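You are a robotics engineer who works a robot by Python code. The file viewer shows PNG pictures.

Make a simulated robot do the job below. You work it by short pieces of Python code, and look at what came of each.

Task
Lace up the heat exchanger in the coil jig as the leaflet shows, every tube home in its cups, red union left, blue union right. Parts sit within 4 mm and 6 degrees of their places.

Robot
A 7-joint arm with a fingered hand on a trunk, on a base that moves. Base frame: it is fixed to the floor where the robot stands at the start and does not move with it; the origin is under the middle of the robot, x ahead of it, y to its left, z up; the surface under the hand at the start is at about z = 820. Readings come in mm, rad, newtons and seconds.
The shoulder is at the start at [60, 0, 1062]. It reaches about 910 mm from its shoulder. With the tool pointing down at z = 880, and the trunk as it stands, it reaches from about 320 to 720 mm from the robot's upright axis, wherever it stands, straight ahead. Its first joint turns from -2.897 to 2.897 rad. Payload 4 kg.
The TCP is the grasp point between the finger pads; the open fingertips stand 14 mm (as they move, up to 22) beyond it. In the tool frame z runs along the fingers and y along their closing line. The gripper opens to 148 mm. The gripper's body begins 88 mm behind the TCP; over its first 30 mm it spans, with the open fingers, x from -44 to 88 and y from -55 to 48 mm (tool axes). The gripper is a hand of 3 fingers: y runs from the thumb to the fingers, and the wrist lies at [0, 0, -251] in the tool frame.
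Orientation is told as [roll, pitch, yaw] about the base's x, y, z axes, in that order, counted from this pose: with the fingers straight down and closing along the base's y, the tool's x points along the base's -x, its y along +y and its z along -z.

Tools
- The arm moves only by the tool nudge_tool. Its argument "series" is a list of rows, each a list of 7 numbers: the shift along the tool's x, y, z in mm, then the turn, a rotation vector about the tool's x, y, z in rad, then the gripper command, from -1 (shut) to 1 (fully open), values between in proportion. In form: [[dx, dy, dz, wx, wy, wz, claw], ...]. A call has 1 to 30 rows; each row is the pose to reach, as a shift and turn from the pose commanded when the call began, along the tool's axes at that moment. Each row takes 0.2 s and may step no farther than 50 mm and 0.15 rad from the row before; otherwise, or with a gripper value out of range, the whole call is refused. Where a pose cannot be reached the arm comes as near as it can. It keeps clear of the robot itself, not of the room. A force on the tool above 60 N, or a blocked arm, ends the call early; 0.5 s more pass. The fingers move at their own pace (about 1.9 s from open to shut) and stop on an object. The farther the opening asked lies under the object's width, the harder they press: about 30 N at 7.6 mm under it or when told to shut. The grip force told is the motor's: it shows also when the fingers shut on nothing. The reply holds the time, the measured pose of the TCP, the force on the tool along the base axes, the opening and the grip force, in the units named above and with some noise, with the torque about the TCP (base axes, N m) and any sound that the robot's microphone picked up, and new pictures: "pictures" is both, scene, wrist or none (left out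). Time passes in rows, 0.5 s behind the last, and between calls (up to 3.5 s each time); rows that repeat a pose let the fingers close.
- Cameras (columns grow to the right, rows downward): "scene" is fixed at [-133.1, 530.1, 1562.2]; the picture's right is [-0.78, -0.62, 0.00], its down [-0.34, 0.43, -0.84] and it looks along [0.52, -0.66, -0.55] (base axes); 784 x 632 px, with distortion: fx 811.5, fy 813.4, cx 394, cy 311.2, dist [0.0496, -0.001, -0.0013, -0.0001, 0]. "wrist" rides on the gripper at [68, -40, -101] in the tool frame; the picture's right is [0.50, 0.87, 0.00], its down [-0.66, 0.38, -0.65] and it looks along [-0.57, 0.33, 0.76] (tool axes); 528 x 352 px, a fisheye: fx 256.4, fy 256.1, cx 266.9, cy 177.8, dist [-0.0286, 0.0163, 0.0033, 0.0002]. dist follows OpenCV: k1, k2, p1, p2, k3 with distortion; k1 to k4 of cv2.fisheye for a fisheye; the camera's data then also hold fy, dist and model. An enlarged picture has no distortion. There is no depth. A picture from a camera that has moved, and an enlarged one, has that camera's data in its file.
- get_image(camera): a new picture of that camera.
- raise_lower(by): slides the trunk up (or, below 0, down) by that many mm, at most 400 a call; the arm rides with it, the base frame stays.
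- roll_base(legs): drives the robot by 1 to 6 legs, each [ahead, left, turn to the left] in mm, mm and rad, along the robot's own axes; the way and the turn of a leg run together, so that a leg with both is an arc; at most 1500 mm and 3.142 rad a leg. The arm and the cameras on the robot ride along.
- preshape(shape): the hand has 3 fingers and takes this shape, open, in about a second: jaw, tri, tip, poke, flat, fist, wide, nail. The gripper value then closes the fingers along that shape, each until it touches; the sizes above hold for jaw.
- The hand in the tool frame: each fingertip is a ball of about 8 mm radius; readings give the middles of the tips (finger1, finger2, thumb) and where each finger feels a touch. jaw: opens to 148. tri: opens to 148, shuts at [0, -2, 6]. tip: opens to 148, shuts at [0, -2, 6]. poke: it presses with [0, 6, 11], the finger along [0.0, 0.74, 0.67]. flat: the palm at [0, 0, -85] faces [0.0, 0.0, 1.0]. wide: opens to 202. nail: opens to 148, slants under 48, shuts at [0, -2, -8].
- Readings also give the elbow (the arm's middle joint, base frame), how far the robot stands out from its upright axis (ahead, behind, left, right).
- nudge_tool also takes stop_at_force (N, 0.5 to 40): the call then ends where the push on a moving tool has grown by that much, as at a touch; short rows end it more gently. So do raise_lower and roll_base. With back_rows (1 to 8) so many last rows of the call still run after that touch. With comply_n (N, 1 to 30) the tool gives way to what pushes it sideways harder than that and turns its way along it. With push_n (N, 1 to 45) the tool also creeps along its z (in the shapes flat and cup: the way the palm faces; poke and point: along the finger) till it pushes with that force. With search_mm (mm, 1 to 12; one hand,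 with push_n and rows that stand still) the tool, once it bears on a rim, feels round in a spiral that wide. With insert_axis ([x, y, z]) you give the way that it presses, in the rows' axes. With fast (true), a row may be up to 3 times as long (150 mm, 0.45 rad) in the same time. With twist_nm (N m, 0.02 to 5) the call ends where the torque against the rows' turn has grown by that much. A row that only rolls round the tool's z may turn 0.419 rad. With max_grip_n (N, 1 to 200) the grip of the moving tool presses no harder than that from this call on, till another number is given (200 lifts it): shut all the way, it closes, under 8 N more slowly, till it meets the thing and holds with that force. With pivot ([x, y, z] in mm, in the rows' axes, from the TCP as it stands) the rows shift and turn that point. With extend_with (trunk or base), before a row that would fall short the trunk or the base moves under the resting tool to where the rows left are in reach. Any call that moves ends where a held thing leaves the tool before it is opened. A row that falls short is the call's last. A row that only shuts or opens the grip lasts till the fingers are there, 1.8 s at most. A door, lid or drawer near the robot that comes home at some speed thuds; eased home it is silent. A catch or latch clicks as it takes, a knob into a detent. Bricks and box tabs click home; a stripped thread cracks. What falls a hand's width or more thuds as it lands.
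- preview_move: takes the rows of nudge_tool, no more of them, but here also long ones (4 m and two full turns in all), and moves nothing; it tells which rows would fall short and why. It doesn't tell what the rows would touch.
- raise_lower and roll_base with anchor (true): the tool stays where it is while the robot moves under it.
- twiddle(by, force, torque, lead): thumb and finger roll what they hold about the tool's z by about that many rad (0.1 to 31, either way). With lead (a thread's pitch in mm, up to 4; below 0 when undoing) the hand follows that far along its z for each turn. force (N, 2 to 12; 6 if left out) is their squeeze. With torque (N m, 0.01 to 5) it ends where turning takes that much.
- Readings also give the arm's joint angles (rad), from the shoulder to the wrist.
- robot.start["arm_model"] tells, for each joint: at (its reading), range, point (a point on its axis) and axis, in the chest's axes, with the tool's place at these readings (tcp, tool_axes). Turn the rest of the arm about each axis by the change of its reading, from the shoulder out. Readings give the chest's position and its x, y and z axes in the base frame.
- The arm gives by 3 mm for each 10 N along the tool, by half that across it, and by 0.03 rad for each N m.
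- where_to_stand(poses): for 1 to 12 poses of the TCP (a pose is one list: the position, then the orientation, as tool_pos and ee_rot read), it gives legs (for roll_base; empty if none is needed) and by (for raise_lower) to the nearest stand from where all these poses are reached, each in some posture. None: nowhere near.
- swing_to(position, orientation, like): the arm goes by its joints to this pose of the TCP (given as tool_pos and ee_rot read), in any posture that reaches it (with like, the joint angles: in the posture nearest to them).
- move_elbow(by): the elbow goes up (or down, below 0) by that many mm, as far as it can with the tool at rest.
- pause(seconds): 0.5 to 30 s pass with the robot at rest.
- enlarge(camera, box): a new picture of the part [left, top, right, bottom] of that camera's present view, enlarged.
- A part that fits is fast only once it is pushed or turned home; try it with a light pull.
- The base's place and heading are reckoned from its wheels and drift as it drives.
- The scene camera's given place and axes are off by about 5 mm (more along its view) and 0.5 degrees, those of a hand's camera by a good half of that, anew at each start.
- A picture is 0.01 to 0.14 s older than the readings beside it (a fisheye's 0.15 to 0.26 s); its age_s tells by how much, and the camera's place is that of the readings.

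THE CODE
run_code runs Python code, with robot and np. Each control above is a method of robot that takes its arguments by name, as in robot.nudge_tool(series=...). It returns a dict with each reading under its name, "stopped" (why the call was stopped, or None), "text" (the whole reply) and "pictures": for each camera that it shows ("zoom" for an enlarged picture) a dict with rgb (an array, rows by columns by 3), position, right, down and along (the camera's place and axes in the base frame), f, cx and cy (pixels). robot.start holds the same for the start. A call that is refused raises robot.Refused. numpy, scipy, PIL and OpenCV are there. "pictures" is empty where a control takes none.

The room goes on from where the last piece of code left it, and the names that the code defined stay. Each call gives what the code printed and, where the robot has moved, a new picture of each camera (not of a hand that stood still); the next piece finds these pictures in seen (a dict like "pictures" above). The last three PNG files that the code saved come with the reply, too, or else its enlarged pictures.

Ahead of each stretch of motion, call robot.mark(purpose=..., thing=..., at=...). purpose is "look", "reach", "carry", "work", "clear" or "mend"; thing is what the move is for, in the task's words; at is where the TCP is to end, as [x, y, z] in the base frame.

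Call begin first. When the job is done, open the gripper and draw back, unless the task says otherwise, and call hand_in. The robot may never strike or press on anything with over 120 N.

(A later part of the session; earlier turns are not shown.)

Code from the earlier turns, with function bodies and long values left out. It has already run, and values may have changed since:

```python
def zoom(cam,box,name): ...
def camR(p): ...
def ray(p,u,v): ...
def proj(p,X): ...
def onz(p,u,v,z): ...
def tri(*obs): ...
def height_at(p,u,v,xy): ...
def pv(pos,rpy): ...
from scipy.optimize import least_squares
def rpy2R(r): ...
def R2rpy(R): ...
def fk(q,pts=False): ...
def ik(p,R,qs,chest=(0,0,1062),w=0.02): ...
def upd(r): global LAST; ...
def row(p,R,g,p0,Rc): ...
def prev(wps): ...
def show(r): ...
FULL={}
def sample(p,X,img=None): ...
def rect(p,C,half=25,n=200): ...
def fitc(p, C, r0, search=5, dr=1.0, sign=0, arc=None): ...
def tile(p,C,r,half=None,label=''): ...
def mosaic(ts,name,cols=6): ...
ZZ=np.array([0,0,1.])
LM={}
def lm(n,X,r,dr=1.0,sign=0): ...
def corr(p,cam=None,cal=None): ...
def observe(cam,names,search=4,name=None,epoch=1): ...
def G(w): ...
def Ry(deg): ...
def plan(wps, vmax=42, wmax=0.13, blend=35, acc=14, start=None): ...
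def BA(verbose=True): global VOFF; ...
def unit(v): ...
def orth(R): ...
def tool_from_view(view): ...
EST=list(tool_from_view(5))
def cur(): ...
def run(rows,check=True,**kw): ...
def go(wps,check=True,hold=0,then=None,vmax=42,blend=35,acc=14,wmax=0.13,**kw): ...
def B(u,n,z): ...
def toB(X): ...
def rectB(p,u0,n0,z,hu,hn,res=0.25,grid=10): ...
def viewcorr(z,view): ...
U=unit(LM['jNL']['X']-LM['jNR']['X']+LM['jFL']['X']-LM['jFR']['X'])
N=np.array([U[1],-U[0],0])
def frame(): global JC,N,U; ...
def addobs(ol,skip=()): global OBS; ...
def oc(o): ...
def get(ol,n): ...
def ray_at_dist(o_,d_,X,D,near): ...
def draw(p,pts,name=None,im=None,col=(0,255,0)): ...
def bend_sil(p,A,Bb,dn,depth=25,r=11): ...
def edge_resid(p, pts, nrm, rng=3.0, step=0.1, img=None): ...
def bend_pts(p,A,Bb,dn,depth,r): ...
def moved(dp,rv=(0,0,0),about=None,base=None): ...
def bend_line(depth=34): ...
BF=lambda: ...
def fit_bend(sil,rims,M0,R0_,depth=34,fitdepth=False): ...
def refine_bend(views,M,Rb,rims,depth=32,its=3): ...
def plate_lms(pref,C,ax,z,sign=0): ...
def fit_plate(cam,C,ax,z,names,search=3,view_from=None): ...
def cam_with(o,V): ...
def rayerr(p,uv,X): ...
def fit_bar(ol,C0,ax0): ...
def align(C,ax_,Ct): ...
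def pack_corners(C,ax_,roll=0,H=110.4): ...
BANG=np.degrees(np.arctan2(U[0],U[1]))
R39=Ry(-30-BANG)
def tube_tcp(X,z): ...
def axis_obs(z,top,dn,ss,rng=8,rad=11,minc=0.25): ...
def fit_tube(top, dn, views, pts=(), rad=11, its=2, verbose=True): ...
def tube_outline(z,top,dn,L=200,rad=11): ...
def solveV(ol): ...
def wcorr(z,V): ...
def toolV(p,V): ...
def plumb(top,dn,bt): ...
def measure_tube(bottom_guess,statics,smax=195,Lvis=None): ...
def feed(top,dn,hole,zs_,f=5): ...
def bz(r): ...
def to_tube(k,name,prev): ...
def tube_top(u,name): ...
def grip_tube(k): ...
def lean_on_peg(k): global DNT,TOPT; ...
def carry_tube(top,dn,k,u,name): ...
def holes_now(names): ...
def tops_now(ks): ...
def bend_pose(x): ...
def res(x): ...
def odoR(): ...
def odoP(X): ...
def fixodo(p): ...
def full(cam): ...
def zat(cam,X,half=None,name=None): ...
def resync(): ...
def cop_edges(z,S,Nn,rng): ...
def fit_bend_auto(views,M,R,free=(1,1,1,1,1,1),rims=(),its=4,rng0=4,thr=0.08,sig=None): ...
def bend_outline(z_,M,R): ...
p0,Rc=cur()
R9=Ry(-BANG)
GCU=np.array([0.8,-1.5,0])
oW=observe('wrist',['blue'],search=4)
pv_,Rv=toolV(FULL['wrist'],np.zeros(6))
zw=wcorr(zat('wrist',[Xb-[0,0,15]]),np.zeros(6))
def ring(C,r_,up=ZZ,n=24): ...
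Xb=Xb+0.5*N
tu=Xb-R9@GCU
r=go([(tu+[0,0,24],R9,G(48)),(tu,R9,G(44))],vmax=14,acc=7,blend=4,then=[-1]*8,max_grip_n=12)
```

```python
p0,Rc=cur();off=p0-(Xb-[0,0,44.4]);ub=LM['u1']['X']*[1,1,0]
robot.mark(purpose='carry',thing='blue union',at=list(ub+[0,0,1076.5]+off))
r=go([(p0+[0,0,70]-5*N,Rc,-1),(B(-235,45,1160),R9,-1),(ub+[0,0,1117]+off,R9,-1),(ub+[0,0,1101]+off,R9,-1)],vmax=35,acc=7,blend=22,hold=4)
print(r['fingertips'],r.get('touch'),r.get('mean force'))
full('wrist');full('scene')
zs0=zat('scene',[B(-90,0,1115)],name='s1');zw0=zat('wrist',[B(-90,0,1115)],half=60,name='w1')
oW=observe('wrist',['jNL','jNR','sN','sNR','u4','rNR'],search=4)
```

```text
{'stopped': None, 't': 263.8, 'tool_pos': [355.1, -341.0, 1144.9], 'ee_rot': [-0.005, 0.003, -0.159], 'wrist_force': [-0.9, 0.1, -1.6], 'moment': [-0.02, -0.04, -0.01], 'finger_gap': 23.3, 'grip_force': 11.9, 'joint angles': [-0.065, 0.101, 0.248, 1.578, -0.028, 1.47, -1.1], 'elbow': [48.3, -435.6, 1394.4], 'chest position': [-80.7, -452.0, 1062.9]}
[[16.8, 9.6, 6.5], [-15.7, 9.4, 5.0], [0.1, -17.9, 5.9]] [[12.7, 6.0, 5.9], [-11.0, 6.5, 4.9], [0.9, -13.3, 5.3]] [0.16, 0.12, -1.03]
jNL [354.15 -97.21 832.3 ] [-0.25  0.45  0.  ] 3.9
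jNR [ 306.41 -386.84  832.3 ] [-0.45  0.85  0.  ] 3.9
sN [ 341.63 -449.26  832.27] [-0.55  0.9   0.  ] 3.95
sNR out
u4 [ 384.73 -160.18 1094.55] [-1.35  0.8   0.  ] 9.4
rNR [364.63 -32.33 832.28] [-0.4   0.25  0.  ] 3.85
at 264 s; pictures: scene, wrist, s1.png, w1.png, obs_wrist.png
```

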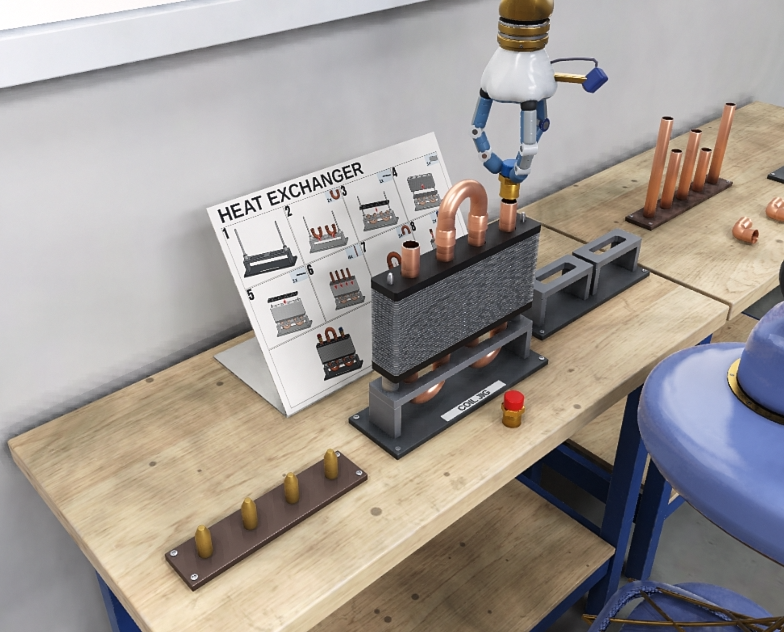

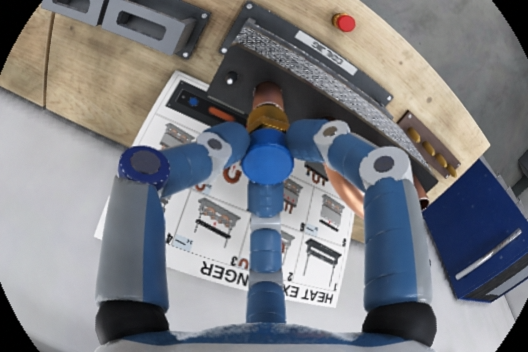

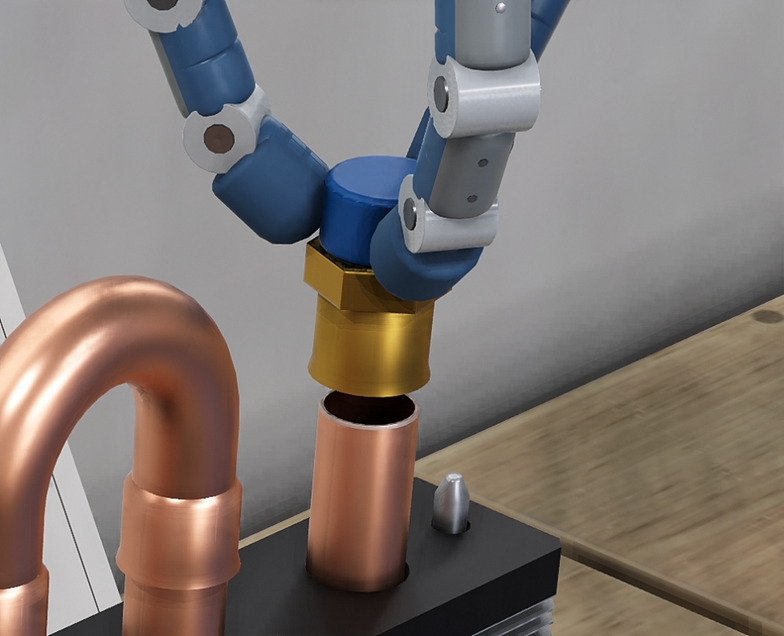

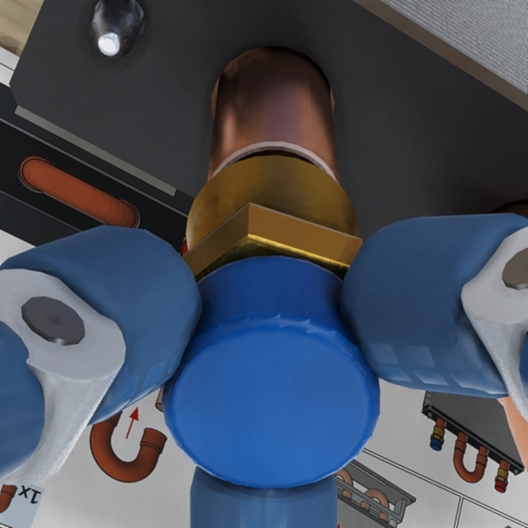

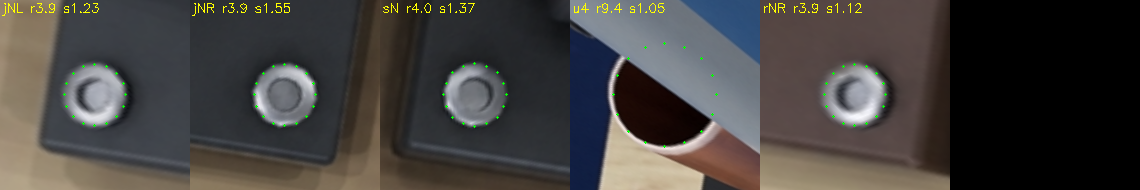

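```python
V=solveV([o for o in oW if o['n']!='u4']);zs=corr(zs0);zw=wcorr(zw0,V)
def fit_union(bot,cap,B0):
    def un(x): return B0+x[:3],unit(ZZ+np.array([x[3],x[4],0])/44)
    def res(x):
        Bc,up=un(x);out=[x[3]*0.03,x[4]*0.03]
        for pts,h_,r_ in((bot,0,13.2),(cap,43.2,13.1)):
            C=Bc+h_*up
            for p_,u,v in pts:
                o,d=ray(p_,u,v);X=o+d*((C-o)@up)/(d@up);rr=X-C;e=np.linalg.norm(rr)-r_
                tg=np.cross(up,unit(rr));out.append(e*abs(unit(rr)@unit(np.cross(tg,d))))
        return np.array(out)
    r=least_squares(res,np.zeros(5),loss='soft_l1',f_scale=0.3);Bc,up=un(r.x);print('res',r.fun,'\nbottom',toB(Bc),'top',toB(Bc+44.4*up));return Bc,up
bot=[(zs,*a) for a in[(308,370),(429,381),(368,397),(330,389),(410,393)]]+[(zw,*a) for a in[(187,232),(205,185),(240,160),(272,154),(310,164),(342,192),(357,230)]]
cap=[(zs,*a) for a in[(325,180),(370,156)]]+[(zw,*a) for a in[(163,400),(380,402),(272,488),(200,462),(350,458)]]
Bc,up=fit_union(bot,cap,B(-90,0,1101))
def ushow(Bc,up,T):
    P=np.array(ring(Bc,13.2,up)+ring(Bc+43.2*up,13.1,up));Q=np.array(ring(T-[0,0,0.7],11)+ring(T,9.9))
    draw(zs,Q,'s1',im=draw(zs,P),col=(255,0,255));draw(zw,Q,'w1',im=draw(zw,P),col=(255,0,255))
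ushow(Bc,up,LM['u1']['X']);print(toB(LM['u1']['X']))
pv_,Rv=toolV(FULL['wrist'],V)
```

```text
V [-0.59  0.3  -0.52 -0.47 -0.19 -0.85] err [0.47 0.26 0.1  0.52]
res [-0.    0.    0.35 -0.03  0.03  0.11  0.03 -0.08  0.02  0.23  0.32  0.06 -0.19  0.07  0.02  1.26  0.35  0.25  0.29 -0.17 -0.05] 
bottom [ -89.26    0.39 1102.81] top [ -89.13    0.32 1147.21]
[ -89.79    0.37 1094.55]
at 264 s; pictures: s1.png, w1.png
```

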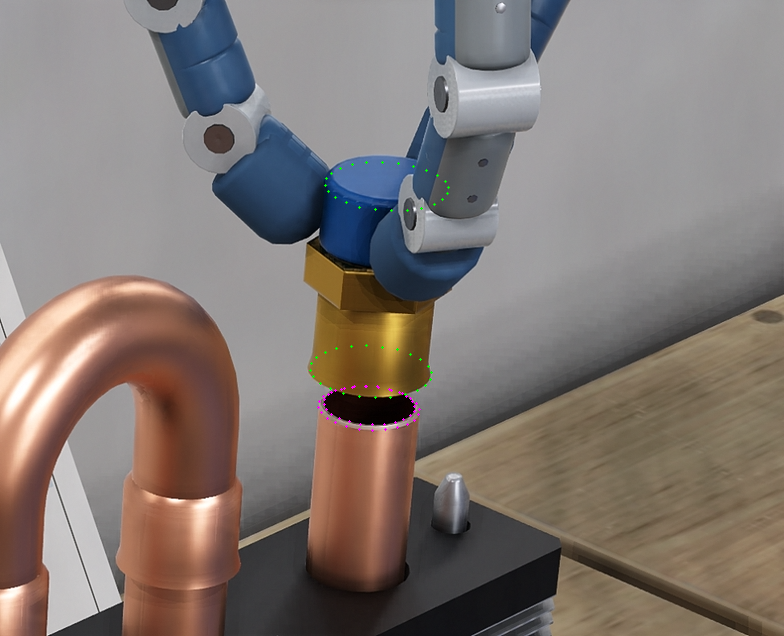

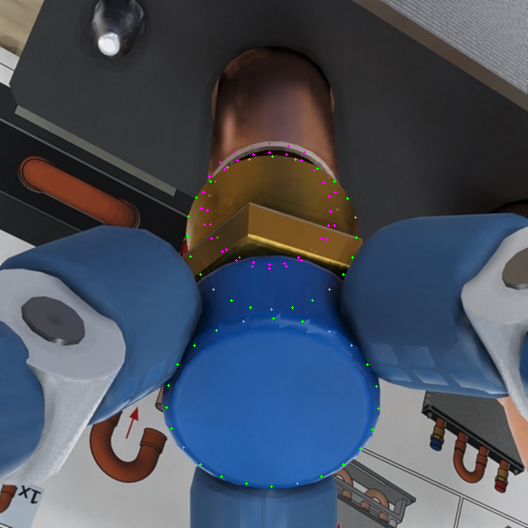

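```python
EST[0],EST[1]=pv_,Rv;BT=Rv.T@(Bc-pv_)
pa_,Ra=moved(-0.2*U-0.3*N);p0,Rc=cur()
rows=[row(pa_-[0,0,d_],Ra,-1,p0,Rc) for d_ in [2,4,6,7.5,9,10.5,12.5,15,17.5,20,22.5,24.5,26,27.5,29,30.5,32,33]]
r=run(rows,stop_at_force=7);print(r['fingertips'],r.get('touch'))
print('rim z',(np.array(r['tool_pos'])+rpy2R(r['ee_rot'])@BT)[2])
full('scene');zs=corr(zat('scene',[B(-80,0,1100)]))
draw(zs,np.array(ring(LM['u1']['X']-[0,0,18],13.2)),'s1');
```

```text
{'stopped': "stopped in row 16: the force on the tool changed by as much as was asked; the commanded pose now lies on the row's line, as far along as the tool got", 't': 267.6, 'tool_pos': [357.9, -340.4, 1119.6], 'ee_rot': [-0.005, 0.003, -0.159], 'wrist_force': [0.2, 0.8, 3.2], 'moment': [-0.01, 0.02, -0.01], 'finger_gap': 23.2, 'grip_force': 11.9, 'joint angles': [-0.065, 0.105, 0.248, 1.655, -0.028, 1.391, -1.098], 'elbow': [49.1, -437.5, 1397.9], 'chest position': [-80.8, -452.0, 1062.9]}

[[16.7, 8.4, 6.0], [-15.7, 9.4, 5.0], [0.1, -17.9, 5.9]] [[12.2, 5.4, 6.4], [-11.4, 6.4, 4.1], [0.5, -13.1, 5.2]]
rim z 1076.8597874786972
at 268 s; pictures: scene, wrist, s1.png
```

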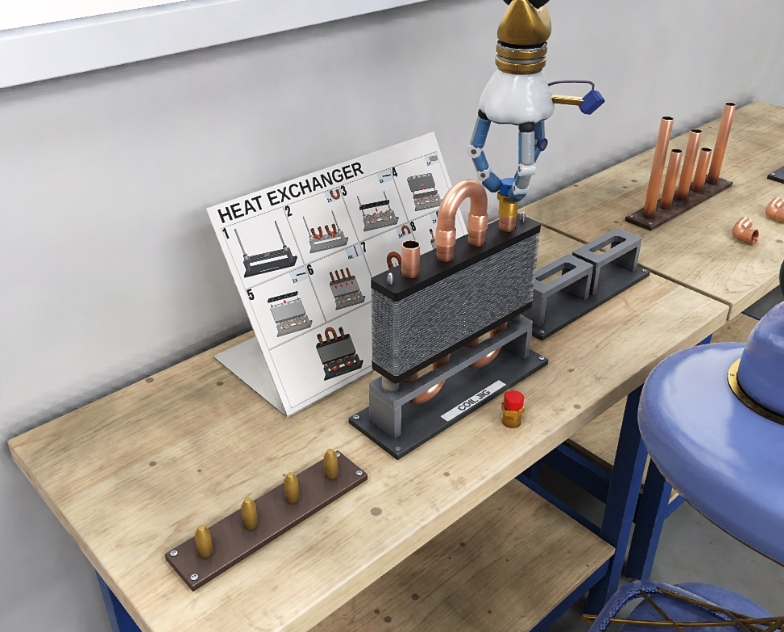

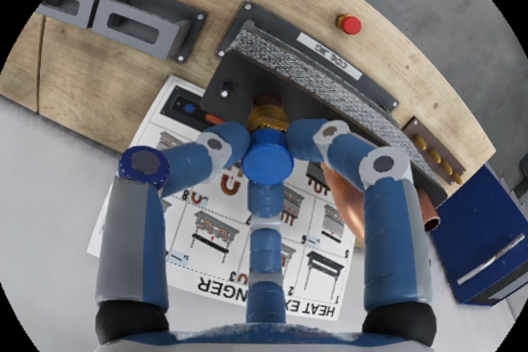

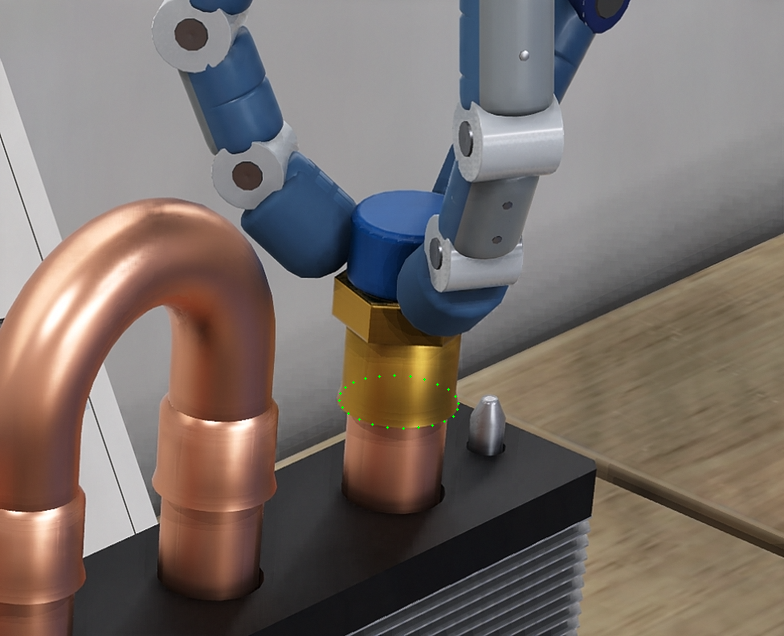

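```python
p0,Rc=cur()
robot.mark(purpose='clear',thing='blue union',at=list(p0+[0,0,45]))
run([[0,0,0,0,0,0,G(46)]],check=False)
R69=Ry(-60-BANG)
tu=LM['red']['X']-R69@GCU;tu[2]=863.8
robot.mark(purpose='reach',thing='red union',at=list(tu))
r=go([(p0+[0,0,48],Rc,G(46)),(B(-80,-118,1160),Ry(-25),G(46)),(B(-20,-118,1000),R69,G(46)),(tu+[0,0,70]-4*N,R69,G(46)),(tu+[0,0,36],R69,G(46))],vmax=34,acc=9,blend=22,hold=3)
print(r['fingertips'],r.get('touch'))
LM['red']['r']=12.6;LM['red']['dr']=0.8
oW=observe('wrist',['red','jNR','jNL','sN'],search=4)
```

```text
{'stopped': None, 't': 268.9, 'tool_pos': [357.3, -341.1, 1119.1], 'ee_rot': [-0.005, 0.003, -0.159], 'wrist_force': [0.0, 0.0, 0.5], 'moment': [-0.02, 0.01, -0.01], 'finger_gap': 45.5, 'grip_force': 0.0, 'joint angles': [-0.065, 0.105, 0.248, 1.656, -0.028, 1.388, -1.098], 'elbow': [49.1, -437.5, 1397.9], 'chest position': [-80.7, -452.0, 1062.9]}
{'stopped': None, 't': 273.2, 'tool_pos': [273.3, -252.1, 898.8], 'ee_rot': [0.005, 0.003, -1.208], 'wrist_force': [0.6, 0.0, 0.5], 'moment': [-0.01, -0.03, 0.01], 'finger_gap': 45.7, 'grip_force': 0.1, 'joint angles': [-0.204, 0.291, 0.443, 2.197, -0.197, 0.684, 0.419], 'elbow': [104.0, -409.0, 1374.9], 'chest position': [-80.7, -451.9, 1062.9]}
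[[26.9, 15.8, 5.5], [-27.2, 14.6, 5.0], [0.0, -31.1, 6.4]] None
red [ 272.37 -245.22  865.36] [-0.45  2.4   0.  ] 13.35
jNR [ 307.46 -386.64  832.3 ] [0.6  1.05 0.  ] 3.95
jNL [354.75 -96.11 832.3 ] [0.35 1.55 0.  ] 3.95
sN [ 342.93 -449.41  832.27] [0.75 0.75 0.  ] 3.95
at 273 s; pictures: scene, wrist, obs_wrist.png
```

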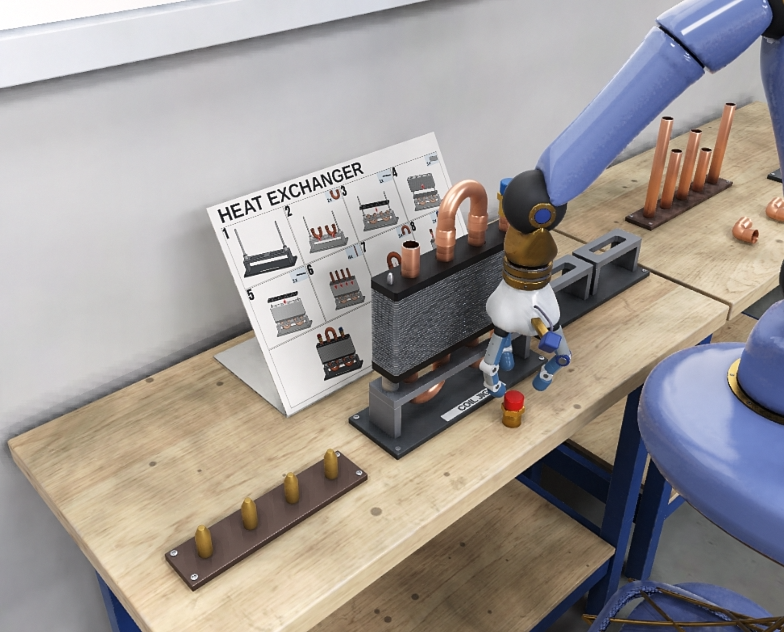

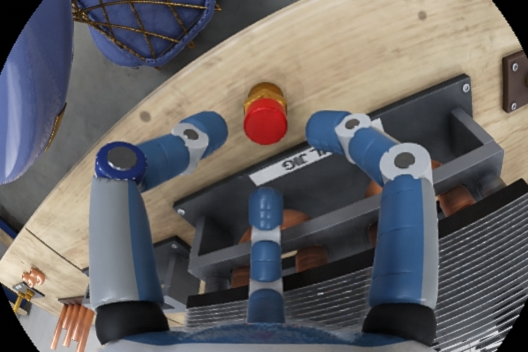

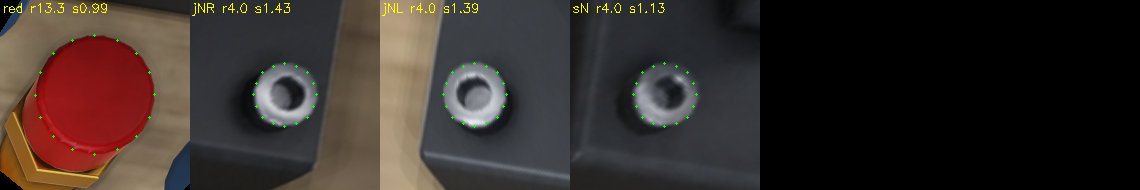

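```python
V=solveV(oW[1:]);pv_,Rv=toolV(FULL['wrist'],V)
Xr=onz(cam_with(oW[0],V),*oW[0]['uv'],865.2)
Xr=Xr+0.7*unit((Xr-FULL['wrist']['position'])*[1,1,0])
print(toB(Xr),toB(LM['red']['X']),toB(pv_),toB(EST[0]))
zat('wrist',[B(90,0,912)],name='w1');zat('wrist',[B(-60,0,912)],name='w2')
EST[0],EST[1]=pv_,Rv
tu=Xr-R69@GCU;tu[2]=863.8
r=go([(tu+[0,0,24],R69,G(46)),(tu,R69,G(44))],vmax=14,acc=7,blend=4,then=[-1]*8,max_grip_n=12)
print(r['fingertips'],r.get('touch'),r.get('mean force'))
```

```text
V [-0.9   0.31  0.59  0.33 -1.3   0.62] err [0.54 0.16 0.52]
[-13.54 -98.56 865.2 ] [-14.29 -98.24 865.36] [-13.88 -95.6  897.97] [-14.24 -96.54 899.8 ]
{'stopped': None, 't': 277.3, 'tool_pos': [271.4, -250.4, 864.5], 'ee_rot': [-0.006, -0.003, -1.217], 'wrist_force': [-0.5, 0.2, 0.2], 'moment': [0.0, -0.02, 0.03], 'finger_gap': 23.5, 'grip_force': 12.3, 'joint angles': [-0.253, 0.377, 0.403, 2.217, -0.26, 0.597, 0.49], 'elbow': [126.4, -400.2, 1362.7], 'chest position': [-80.7, -451.9, 1062.9]}
[[18.3, 10.0, 5.0], [-16.6, 10.5, 5.5], [0.0, -16.5, 5.4]] [[13.6, 6.7, 5.1], [-11.4, 9.8, 4.7], [-1.6, -10.7, 5.5]] [-0.01, -0.03, 0.06]
at 277 s; pictures: scene, wrist, w1.png, w2.png
```

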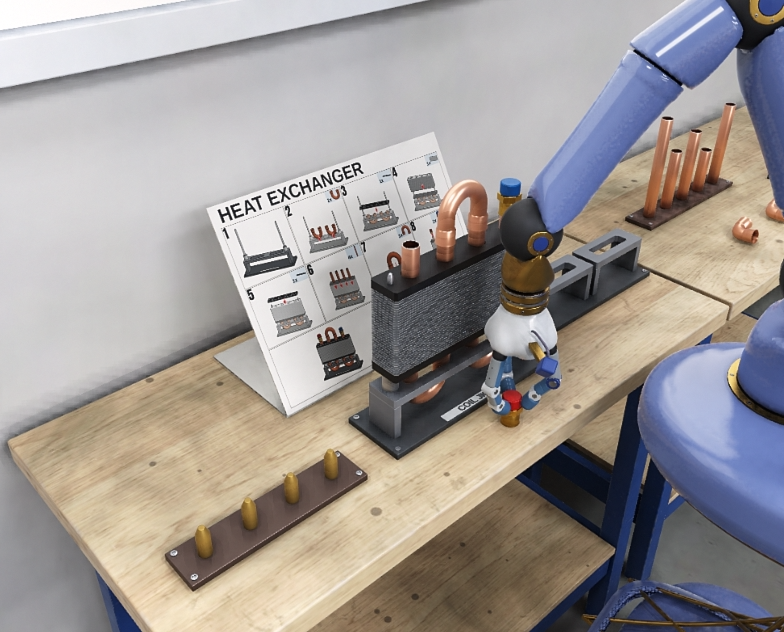

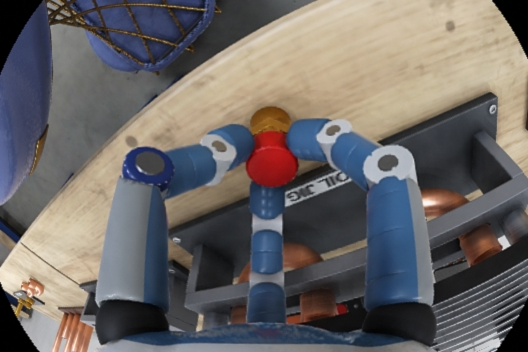

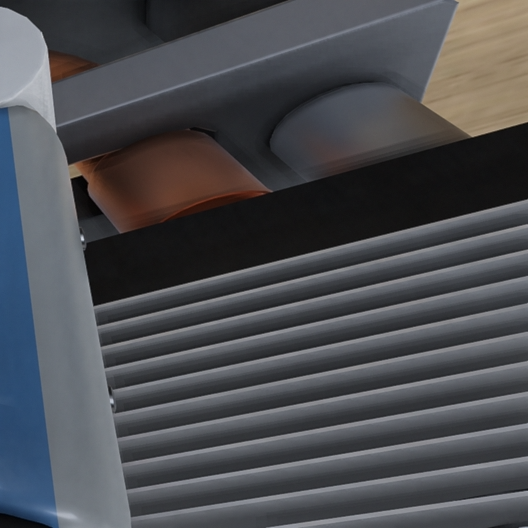

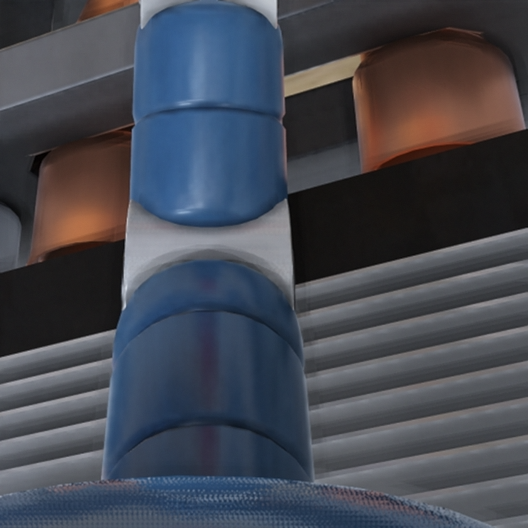

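```python
full('wrist');zat('wrist',[B(90,0,912)],name='w2')
tops_now([4])
p0,Rc=cur();off=p0-(Xr-[0,0,44.4])-R69@[0.5,3,0];ur=LM['u4']['X']*[1,1,0]
robot.mark(purpose='carry',thing='red union',at=list(ur+[0,0,1076.5]+off))
r=go([(p0+[0,0,60]-10*N,Rc,-1),(B(88,-112,1162),R69,-1),(ur+[0,0,1118]+off,R69,-1),(ur+[0,0,1100.5]+off,R69,-1)],vmax=35,acc=7,blend=22,hold=4)
print(r['fingertips'],r.get('touch'),r.get('mean force'))
full('wrist');full('scene')
oW=observe('wrist',['jNL','jNR','rNR','rFR'],search=4)
zs0=zat('scene',[B(90,0,1115)],name='s1');zw0=zat('wrist',[B(90,0,1115)],half=60,name='w1')
```

```text
u4 [ 386.08 -160.98 1094.55] [-0.55 -0.4   0.  ] 9.8
u4 [  89.52   -0.48 1094.55]
{'stopped': None, 't': 281.8, 'tool_pos': [382.9, -166.6, 1144.5], 'ee_rot': [-0.001, 0.002, -1.218], 'wrist_force': [-0.6, 0.2, -1.3], 'moment': [0.02, -0.01, -0.01], 'finger_gap': 23.5, 'grip_force': 12.2, 'joint angles': [-0.293, 0.466, 0.525, 1.131, -0.223, 1.6, 0.407], 'elbow': [146.5, -383.5, 1350.3], 'chest position': [-80.6, -451.9, 1063.1]}
[[18.3, 10.0, 5.0], [-16.6, 10.5, 5.5], [0.0, -16.5, 5.4]] [[13.4, 7.1, 4.7], [-11.8, 8.2, 5.1], [-0.4, -9.9, 5.0]] [0.24, 0.01, -0.75]
jNL [353.5  -97.61 832.3 ] [-0.9   0.05  0.  ] 3.9
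jNR [ 305.61 -387.89  832.3 ] [-1.25 -0.2   0.  ] 4.0
rNR out
rFR [407.69 -39.68 832.29] [-0.85 -0.05  0.  ] 3.85
at 282 s; pictures: scene, wrist, obs_wrist.png, s1.png, w1.png
```

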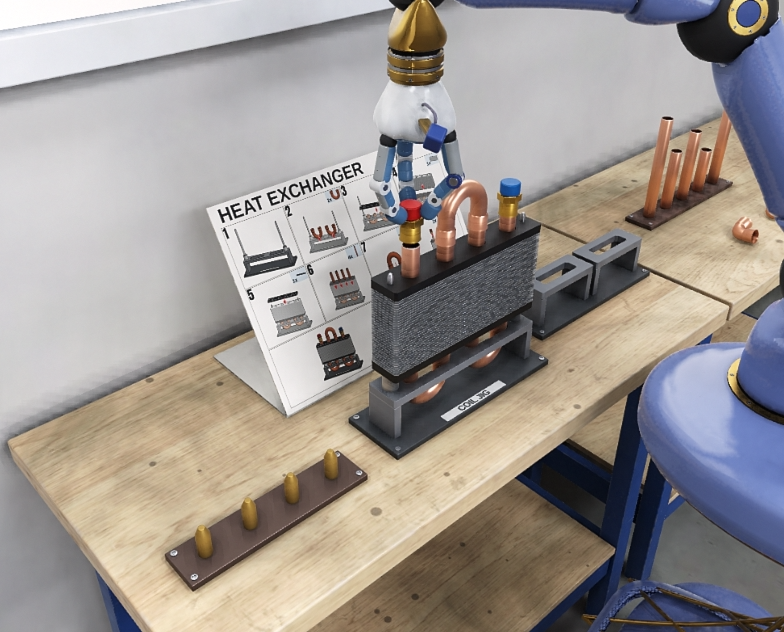

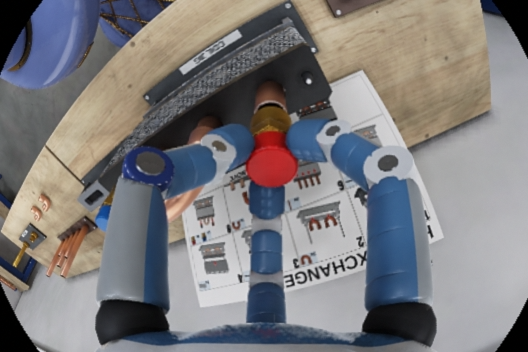

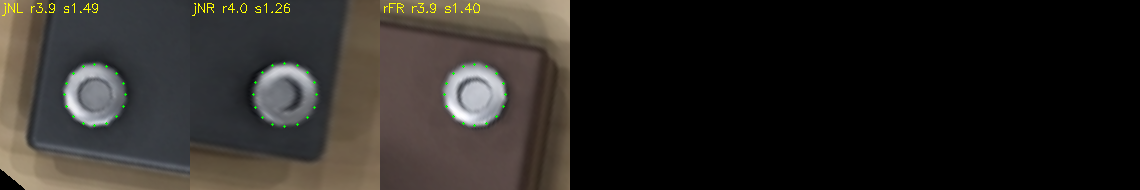

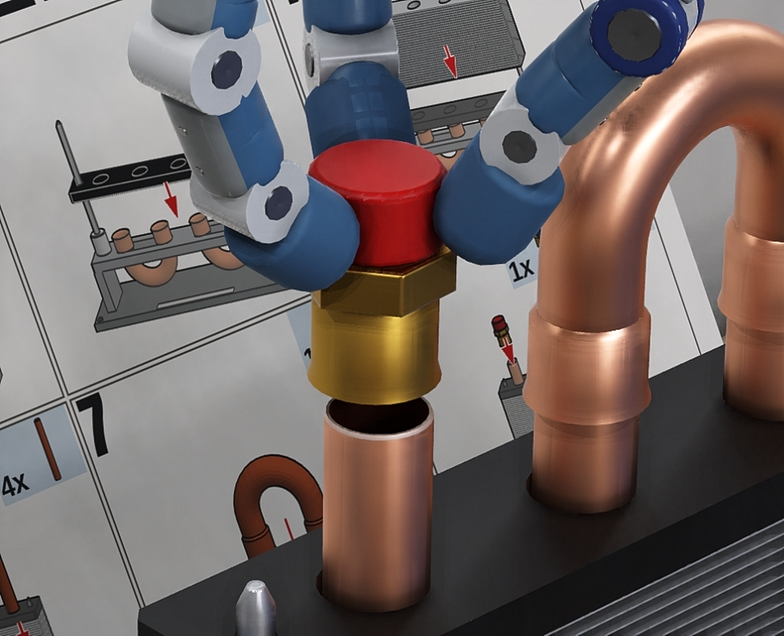

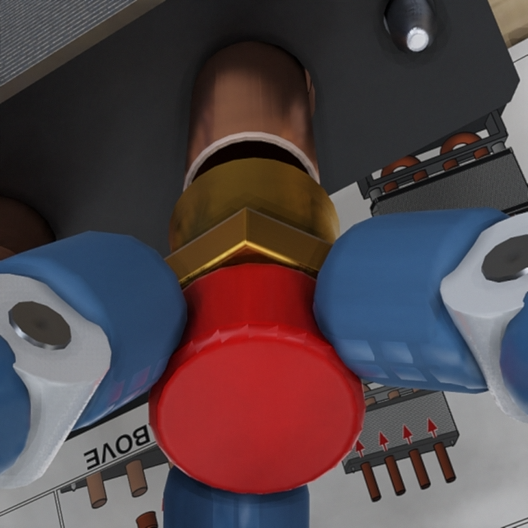

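```python
V=solveV(oW);zs=corr(zs0);zw=wcorr(zw0,V)
bot=[(zs,*a) for a in[(308,374),(441,375),(374,404),(330,396),(420,397)]]+[(zw,*a) for a in[(169,232),(186,190),(220,165),(254,158),(292,166),(323,193),(339,230)]]
cap=[(zs,*a) for a in[(309,172),(447,173)]]+[(zw,*a) for a in[(149,405),(363,405),(256,494),(185,468),(330,467)]]
Bc,up=fit_union(bot,cap,B(90,0,1101))
ushow(Bc,up,LM['u4']['X']);print(toB(LM['u4']['X']))
pv_,Rv=toolV(FULL['wrist'],V)
```

```text
V [ 0.15  0.14  0.43 -0.87  1.41 -0.07] err [0.24 0.2  0.1 ]
res [ 0.01 -0.02  0.25 -0.31 -0.08  0.07 -0.06  0.12  0.05  0.12  0.15  0.05 -0.37 -0.09  0.47  0.06  0.38  0.04  0.34 -0.18 -0.16] 
bottom [  88.73    1.21 1101.76] top [  88.2     1.74 1146.16]
[  89.52   -0.48 1094.55]
at 282 s; pictures: s1.png, w1.png
```

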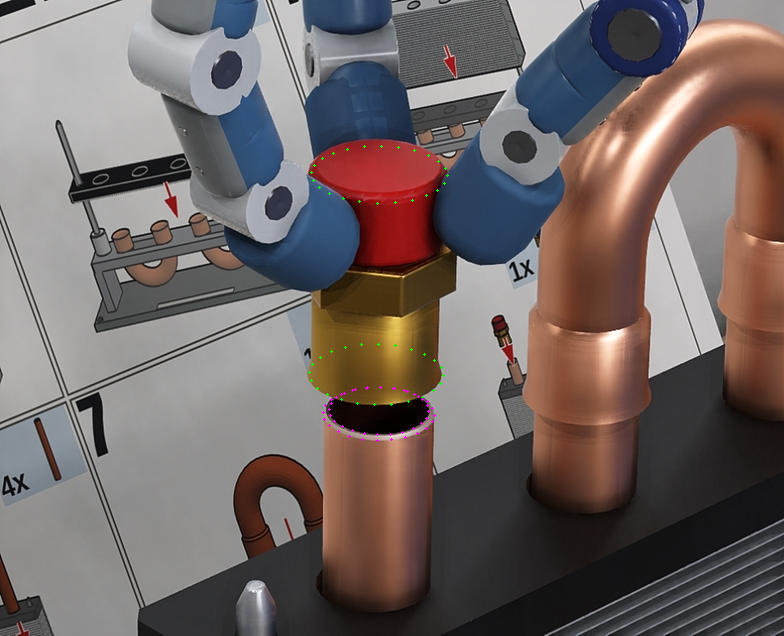

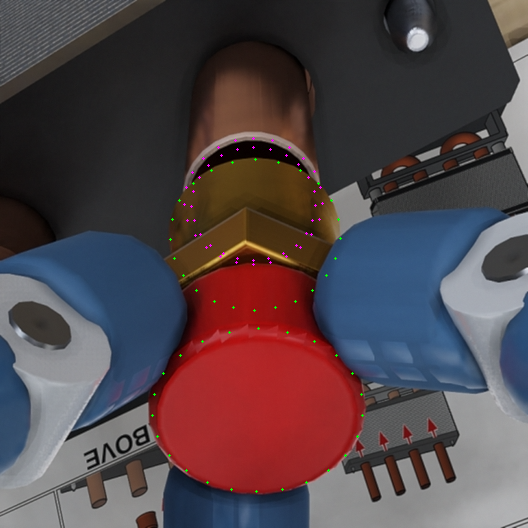

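```python
Tc=LM['u4']['X'];dv=FULL['wrist']['position']-Tc;a0=np.degrees(np.arctan2(dv[1],dv[0]))
c_,r_,s_=fitc(zw,Tc,9.85,3,0,1,arc=(a0-42,a0+42));print(toB(c_),r_,s_)
o4=dict(cam='wrist',n='u4',p=zw0,uv=tuple(proj(zw,c_)[0]),dist=170,w=1.5)
V=solveV(oW+[o4]);zw=wcorr(zw0,V)
bot=[(zw if p_ is not zs else zs,u,v) for p_,u,v in bot];cap=[(zw if p_ is not zs else zs,u,v) for p_,u,v in cap]
Bc,up=fit_union(bot,cap,B(90,0,1101));ushow(Bc,up,Tc)
pv_,Rv=toolV(FULL['wrist'],V)
```

```text
[  89.8    -1.54 1094.55] 9.85 2.099305008664012
V [ 0.58  1.53  1.    2.55  0.68 -0.8 ] err [0.37 0.63 0.36 0.47]
res [ 0.02 -0.02 -0.09  0.07  0.09  0.08  0.23 -0.02 -0.12 -0.02  0.08  0.07 -0.24  0.15  0.07  0.47  0.2   0.35  0.58 -0.11  0.19] 
bottom [  88.23    2.26 1101.3 ] top [  87.57    3.   1145.69]
at 282 s; pictures: s1.png, w1.png
```

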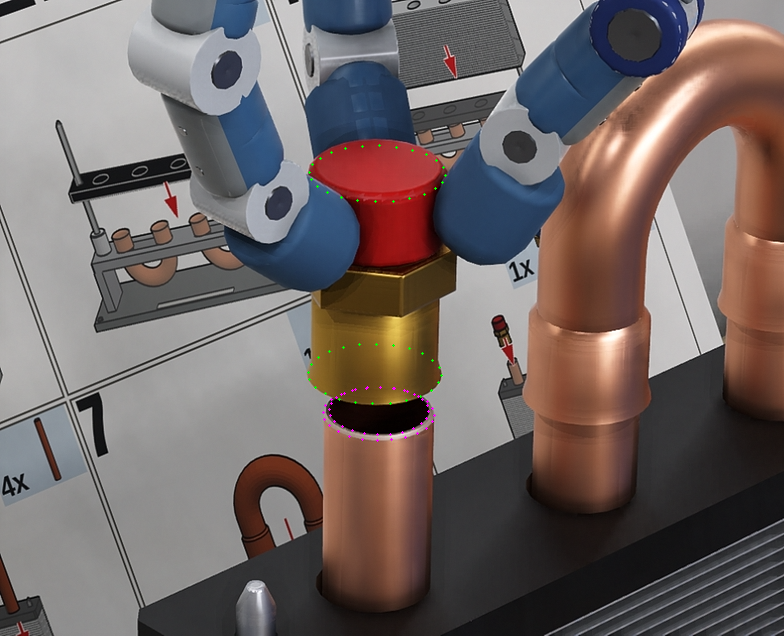

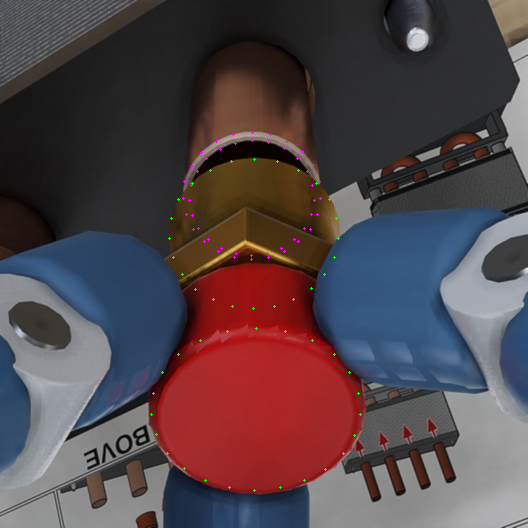

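```python
EST[0],EST[1]=pv_,Rv;BT=Rv.T@(Bc-pv_)
pa_,Ra=moved((Tc-Bc)*[1,1,0],0.6*np.cross(up,ZZ),Bc);p0,Rc=cur()
rows=[row(pa_-[0,0,d_],Ra,-1,p0,Rc) for d_ in [1.5,3,4.5,6,7.5,9,11,13.5,16,18.5,21,23,24.5,26,27.5,29,30.5,31.5]]
r=run(rows,stop_at_force=7);print(r['fingertips'],r.get('touch'))
print('rim z',(np.array(r['tool_pos'])+rpy2R(r['ee_rot'])@BT)[2])
full('scene');zs=corr(zat('scene',[B(80,0,1100)]))
draw(zs,np.array(ring(Tc-[0,0,18],13.2)),'s1');
```

```text
{'stopped': "stopped in row 17: the force on the tool changed by as much as was asked; the commanded pose now lies on the row's line, as far along as the tool got", 't': 285.8, 'tool_pos': [381.8, -165.3, 1120.1], 'ee_rot': [0.001, -0.01, -1.218], 'wrist_force': [0.5, -0.3, 1.6], 'moment': [0.04, 0.04, -0.04], 'finger_gap': 24.2, 'grip_force': 11.4, 'joint angles': [-0.293, 0.454, 0.518, 1.227, -0.23, 1.518, 0.422], 'elbow': [142.8, -387.0, 1353.1], 'chest position': [-80.7, -452.0, 1063.0]}

[[18.3, 10.0, 5.0], [-16.2, 9.7, 5.1], [0.0, -16.5, 5.4]] [[12.3, 7.4, 4.9], [-11.2, 8.4, 4.5], [0.4, -11.0, 5.5]]
rim z 1077.0656859740097
at 286 s; pictures: scene, wrist, s1.png
```

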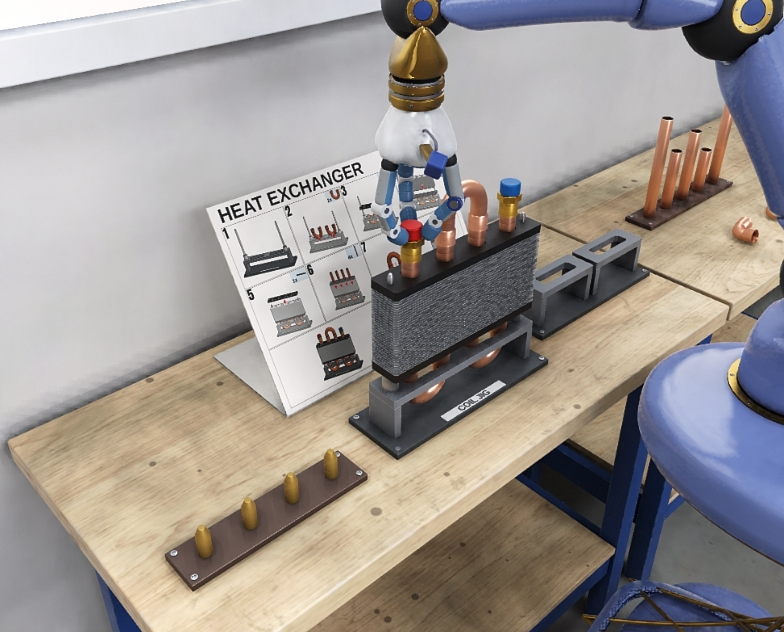

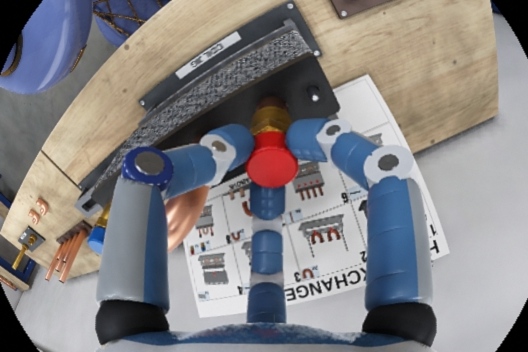

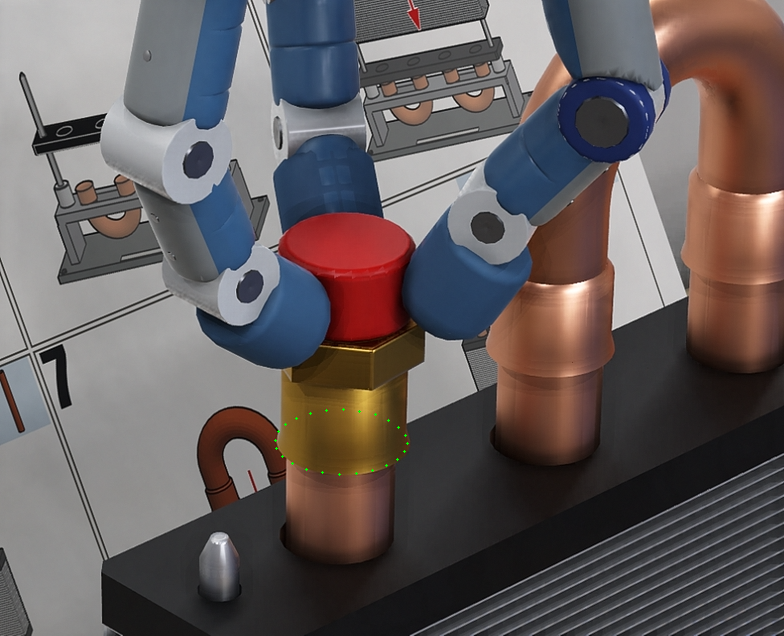

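```python
p0,Rc=cur()
robot.mark(purpose='clear',thing='red union',at=list(B(20,-140,1240)))
run([[0,0,0,0,0,0,G(46)]],check=False)
r=go([(p0+[0,0,75],Rc,G(48)),(B(20,-140,1240),R39,1.0)],vmax=30,acc=9,blend=20,hold=3)
full('scene');full('wrist')
zs=corr(zat('scene',[B(0,0,1100)],half=100))
P=ring(LM['u4']['X']-[0,0,18],13.2)+ring(LM['u1']['X']-[0,0,18],13.2)+ring(B(29.8,0,1076.55),13.2)+ring(B(-30.2,0.2,1076.55),13.2)
draw(zs,np.array(P),'s1')
zat('scene',[B(0,0,900)],half=100,name='s2');zat('wrist',[B(0,0,1000)],half=110,name='w1');
```

```text
{'stopped': None, 't': 287.2, 'tool_pos': [381.9, -165.2, 1119.8], 'ee_rot': [0.001, -0.01, -1.216], 'wrist_force': [0.6, -0.2, 0.7], 'moment': [0.01, 0.01, -0.02], 'finger_gap': 46.7, 'grip_force': 0.1, 'joint angles': [-0.293, 0.454, 0.518, 1.229, -0.23, 1.517, 0.422], 'elbow': [142.8, -387.0, 1353.1], 'chest position': [-80.7, -451.9, 1063.1]}
{'stopped': None, 't': 290.4, 'tool_pos': [234.5, -211.5, 1236.4], 'ee_rot': [0.001, -0.003, -0.681], 'wrist_force': [0.2, 0.3, 0.5], 'moment': [0.02, -0.05, 0.02], 'finger_gap': 147.1, 'grip_force': 0.1, 'joint angles': [-0.176, 0.003, 0.59, 1.408, -0.003, 1.73, -0.129], 'elbow': [6.3, -428.8, 1399.3], 'chest position': [-80.8, -451.9, 1063.1]}
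at 290 s; pictures: scene, wrist, s1.png, s2.png, w1.png
```

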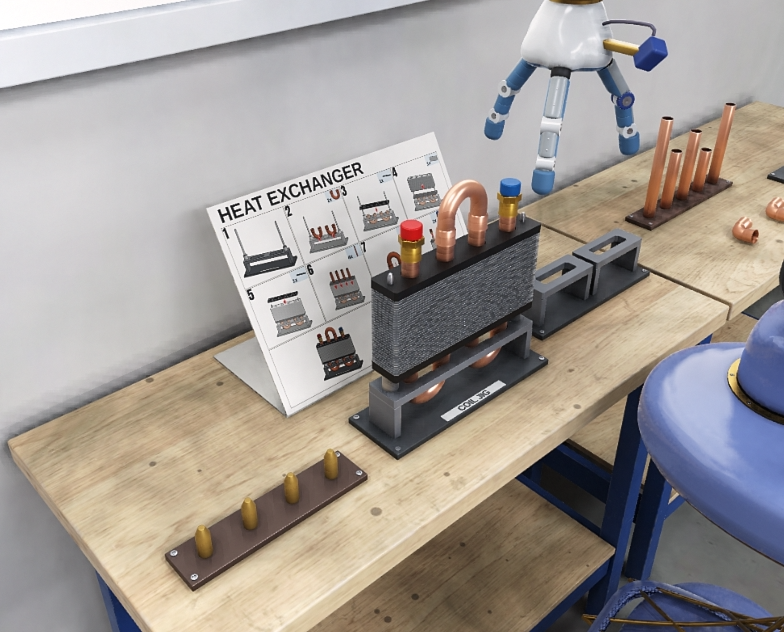

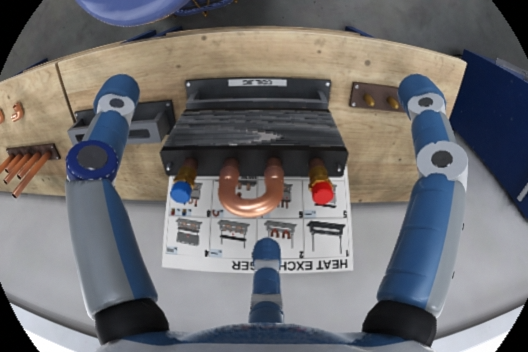

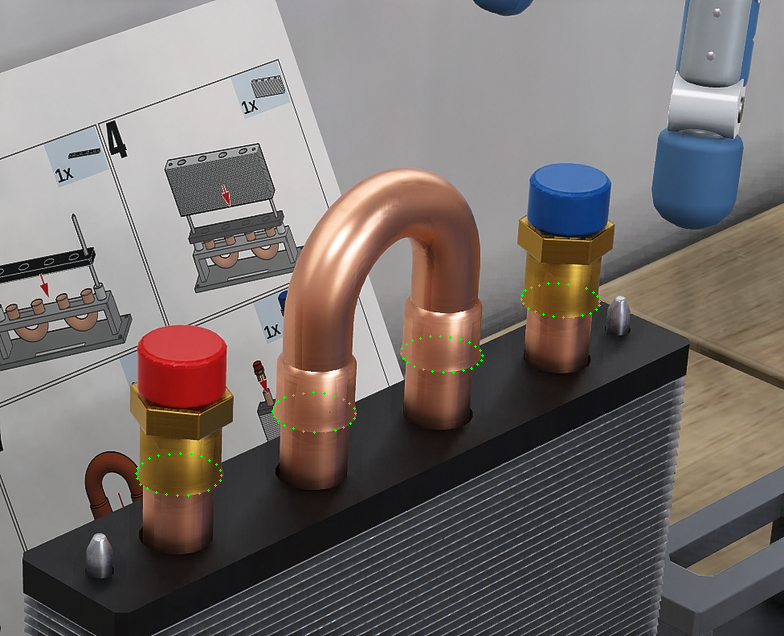

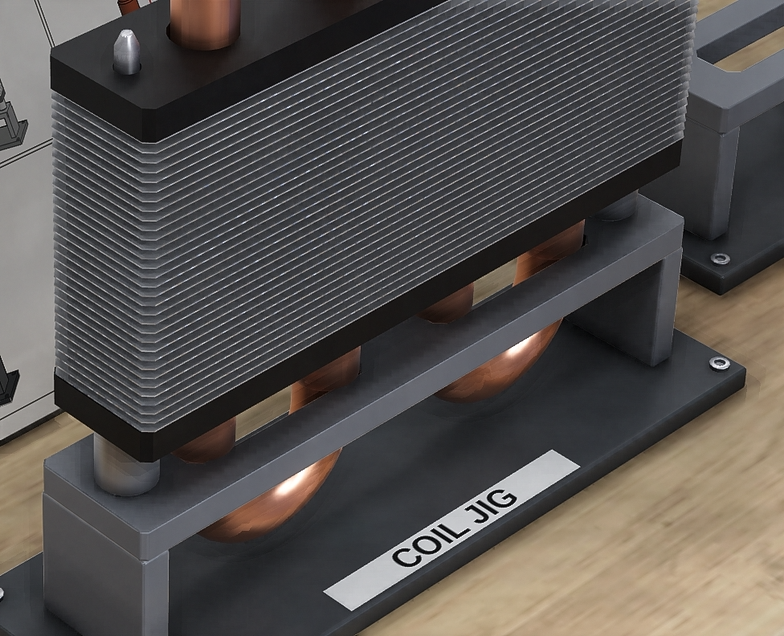

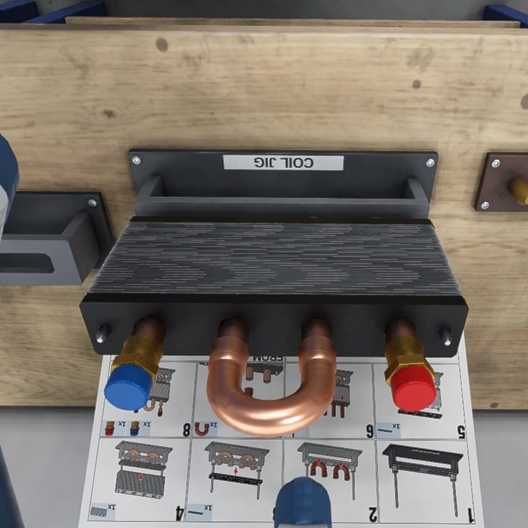

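Request:
hand_in()

```text
Handed in.
```

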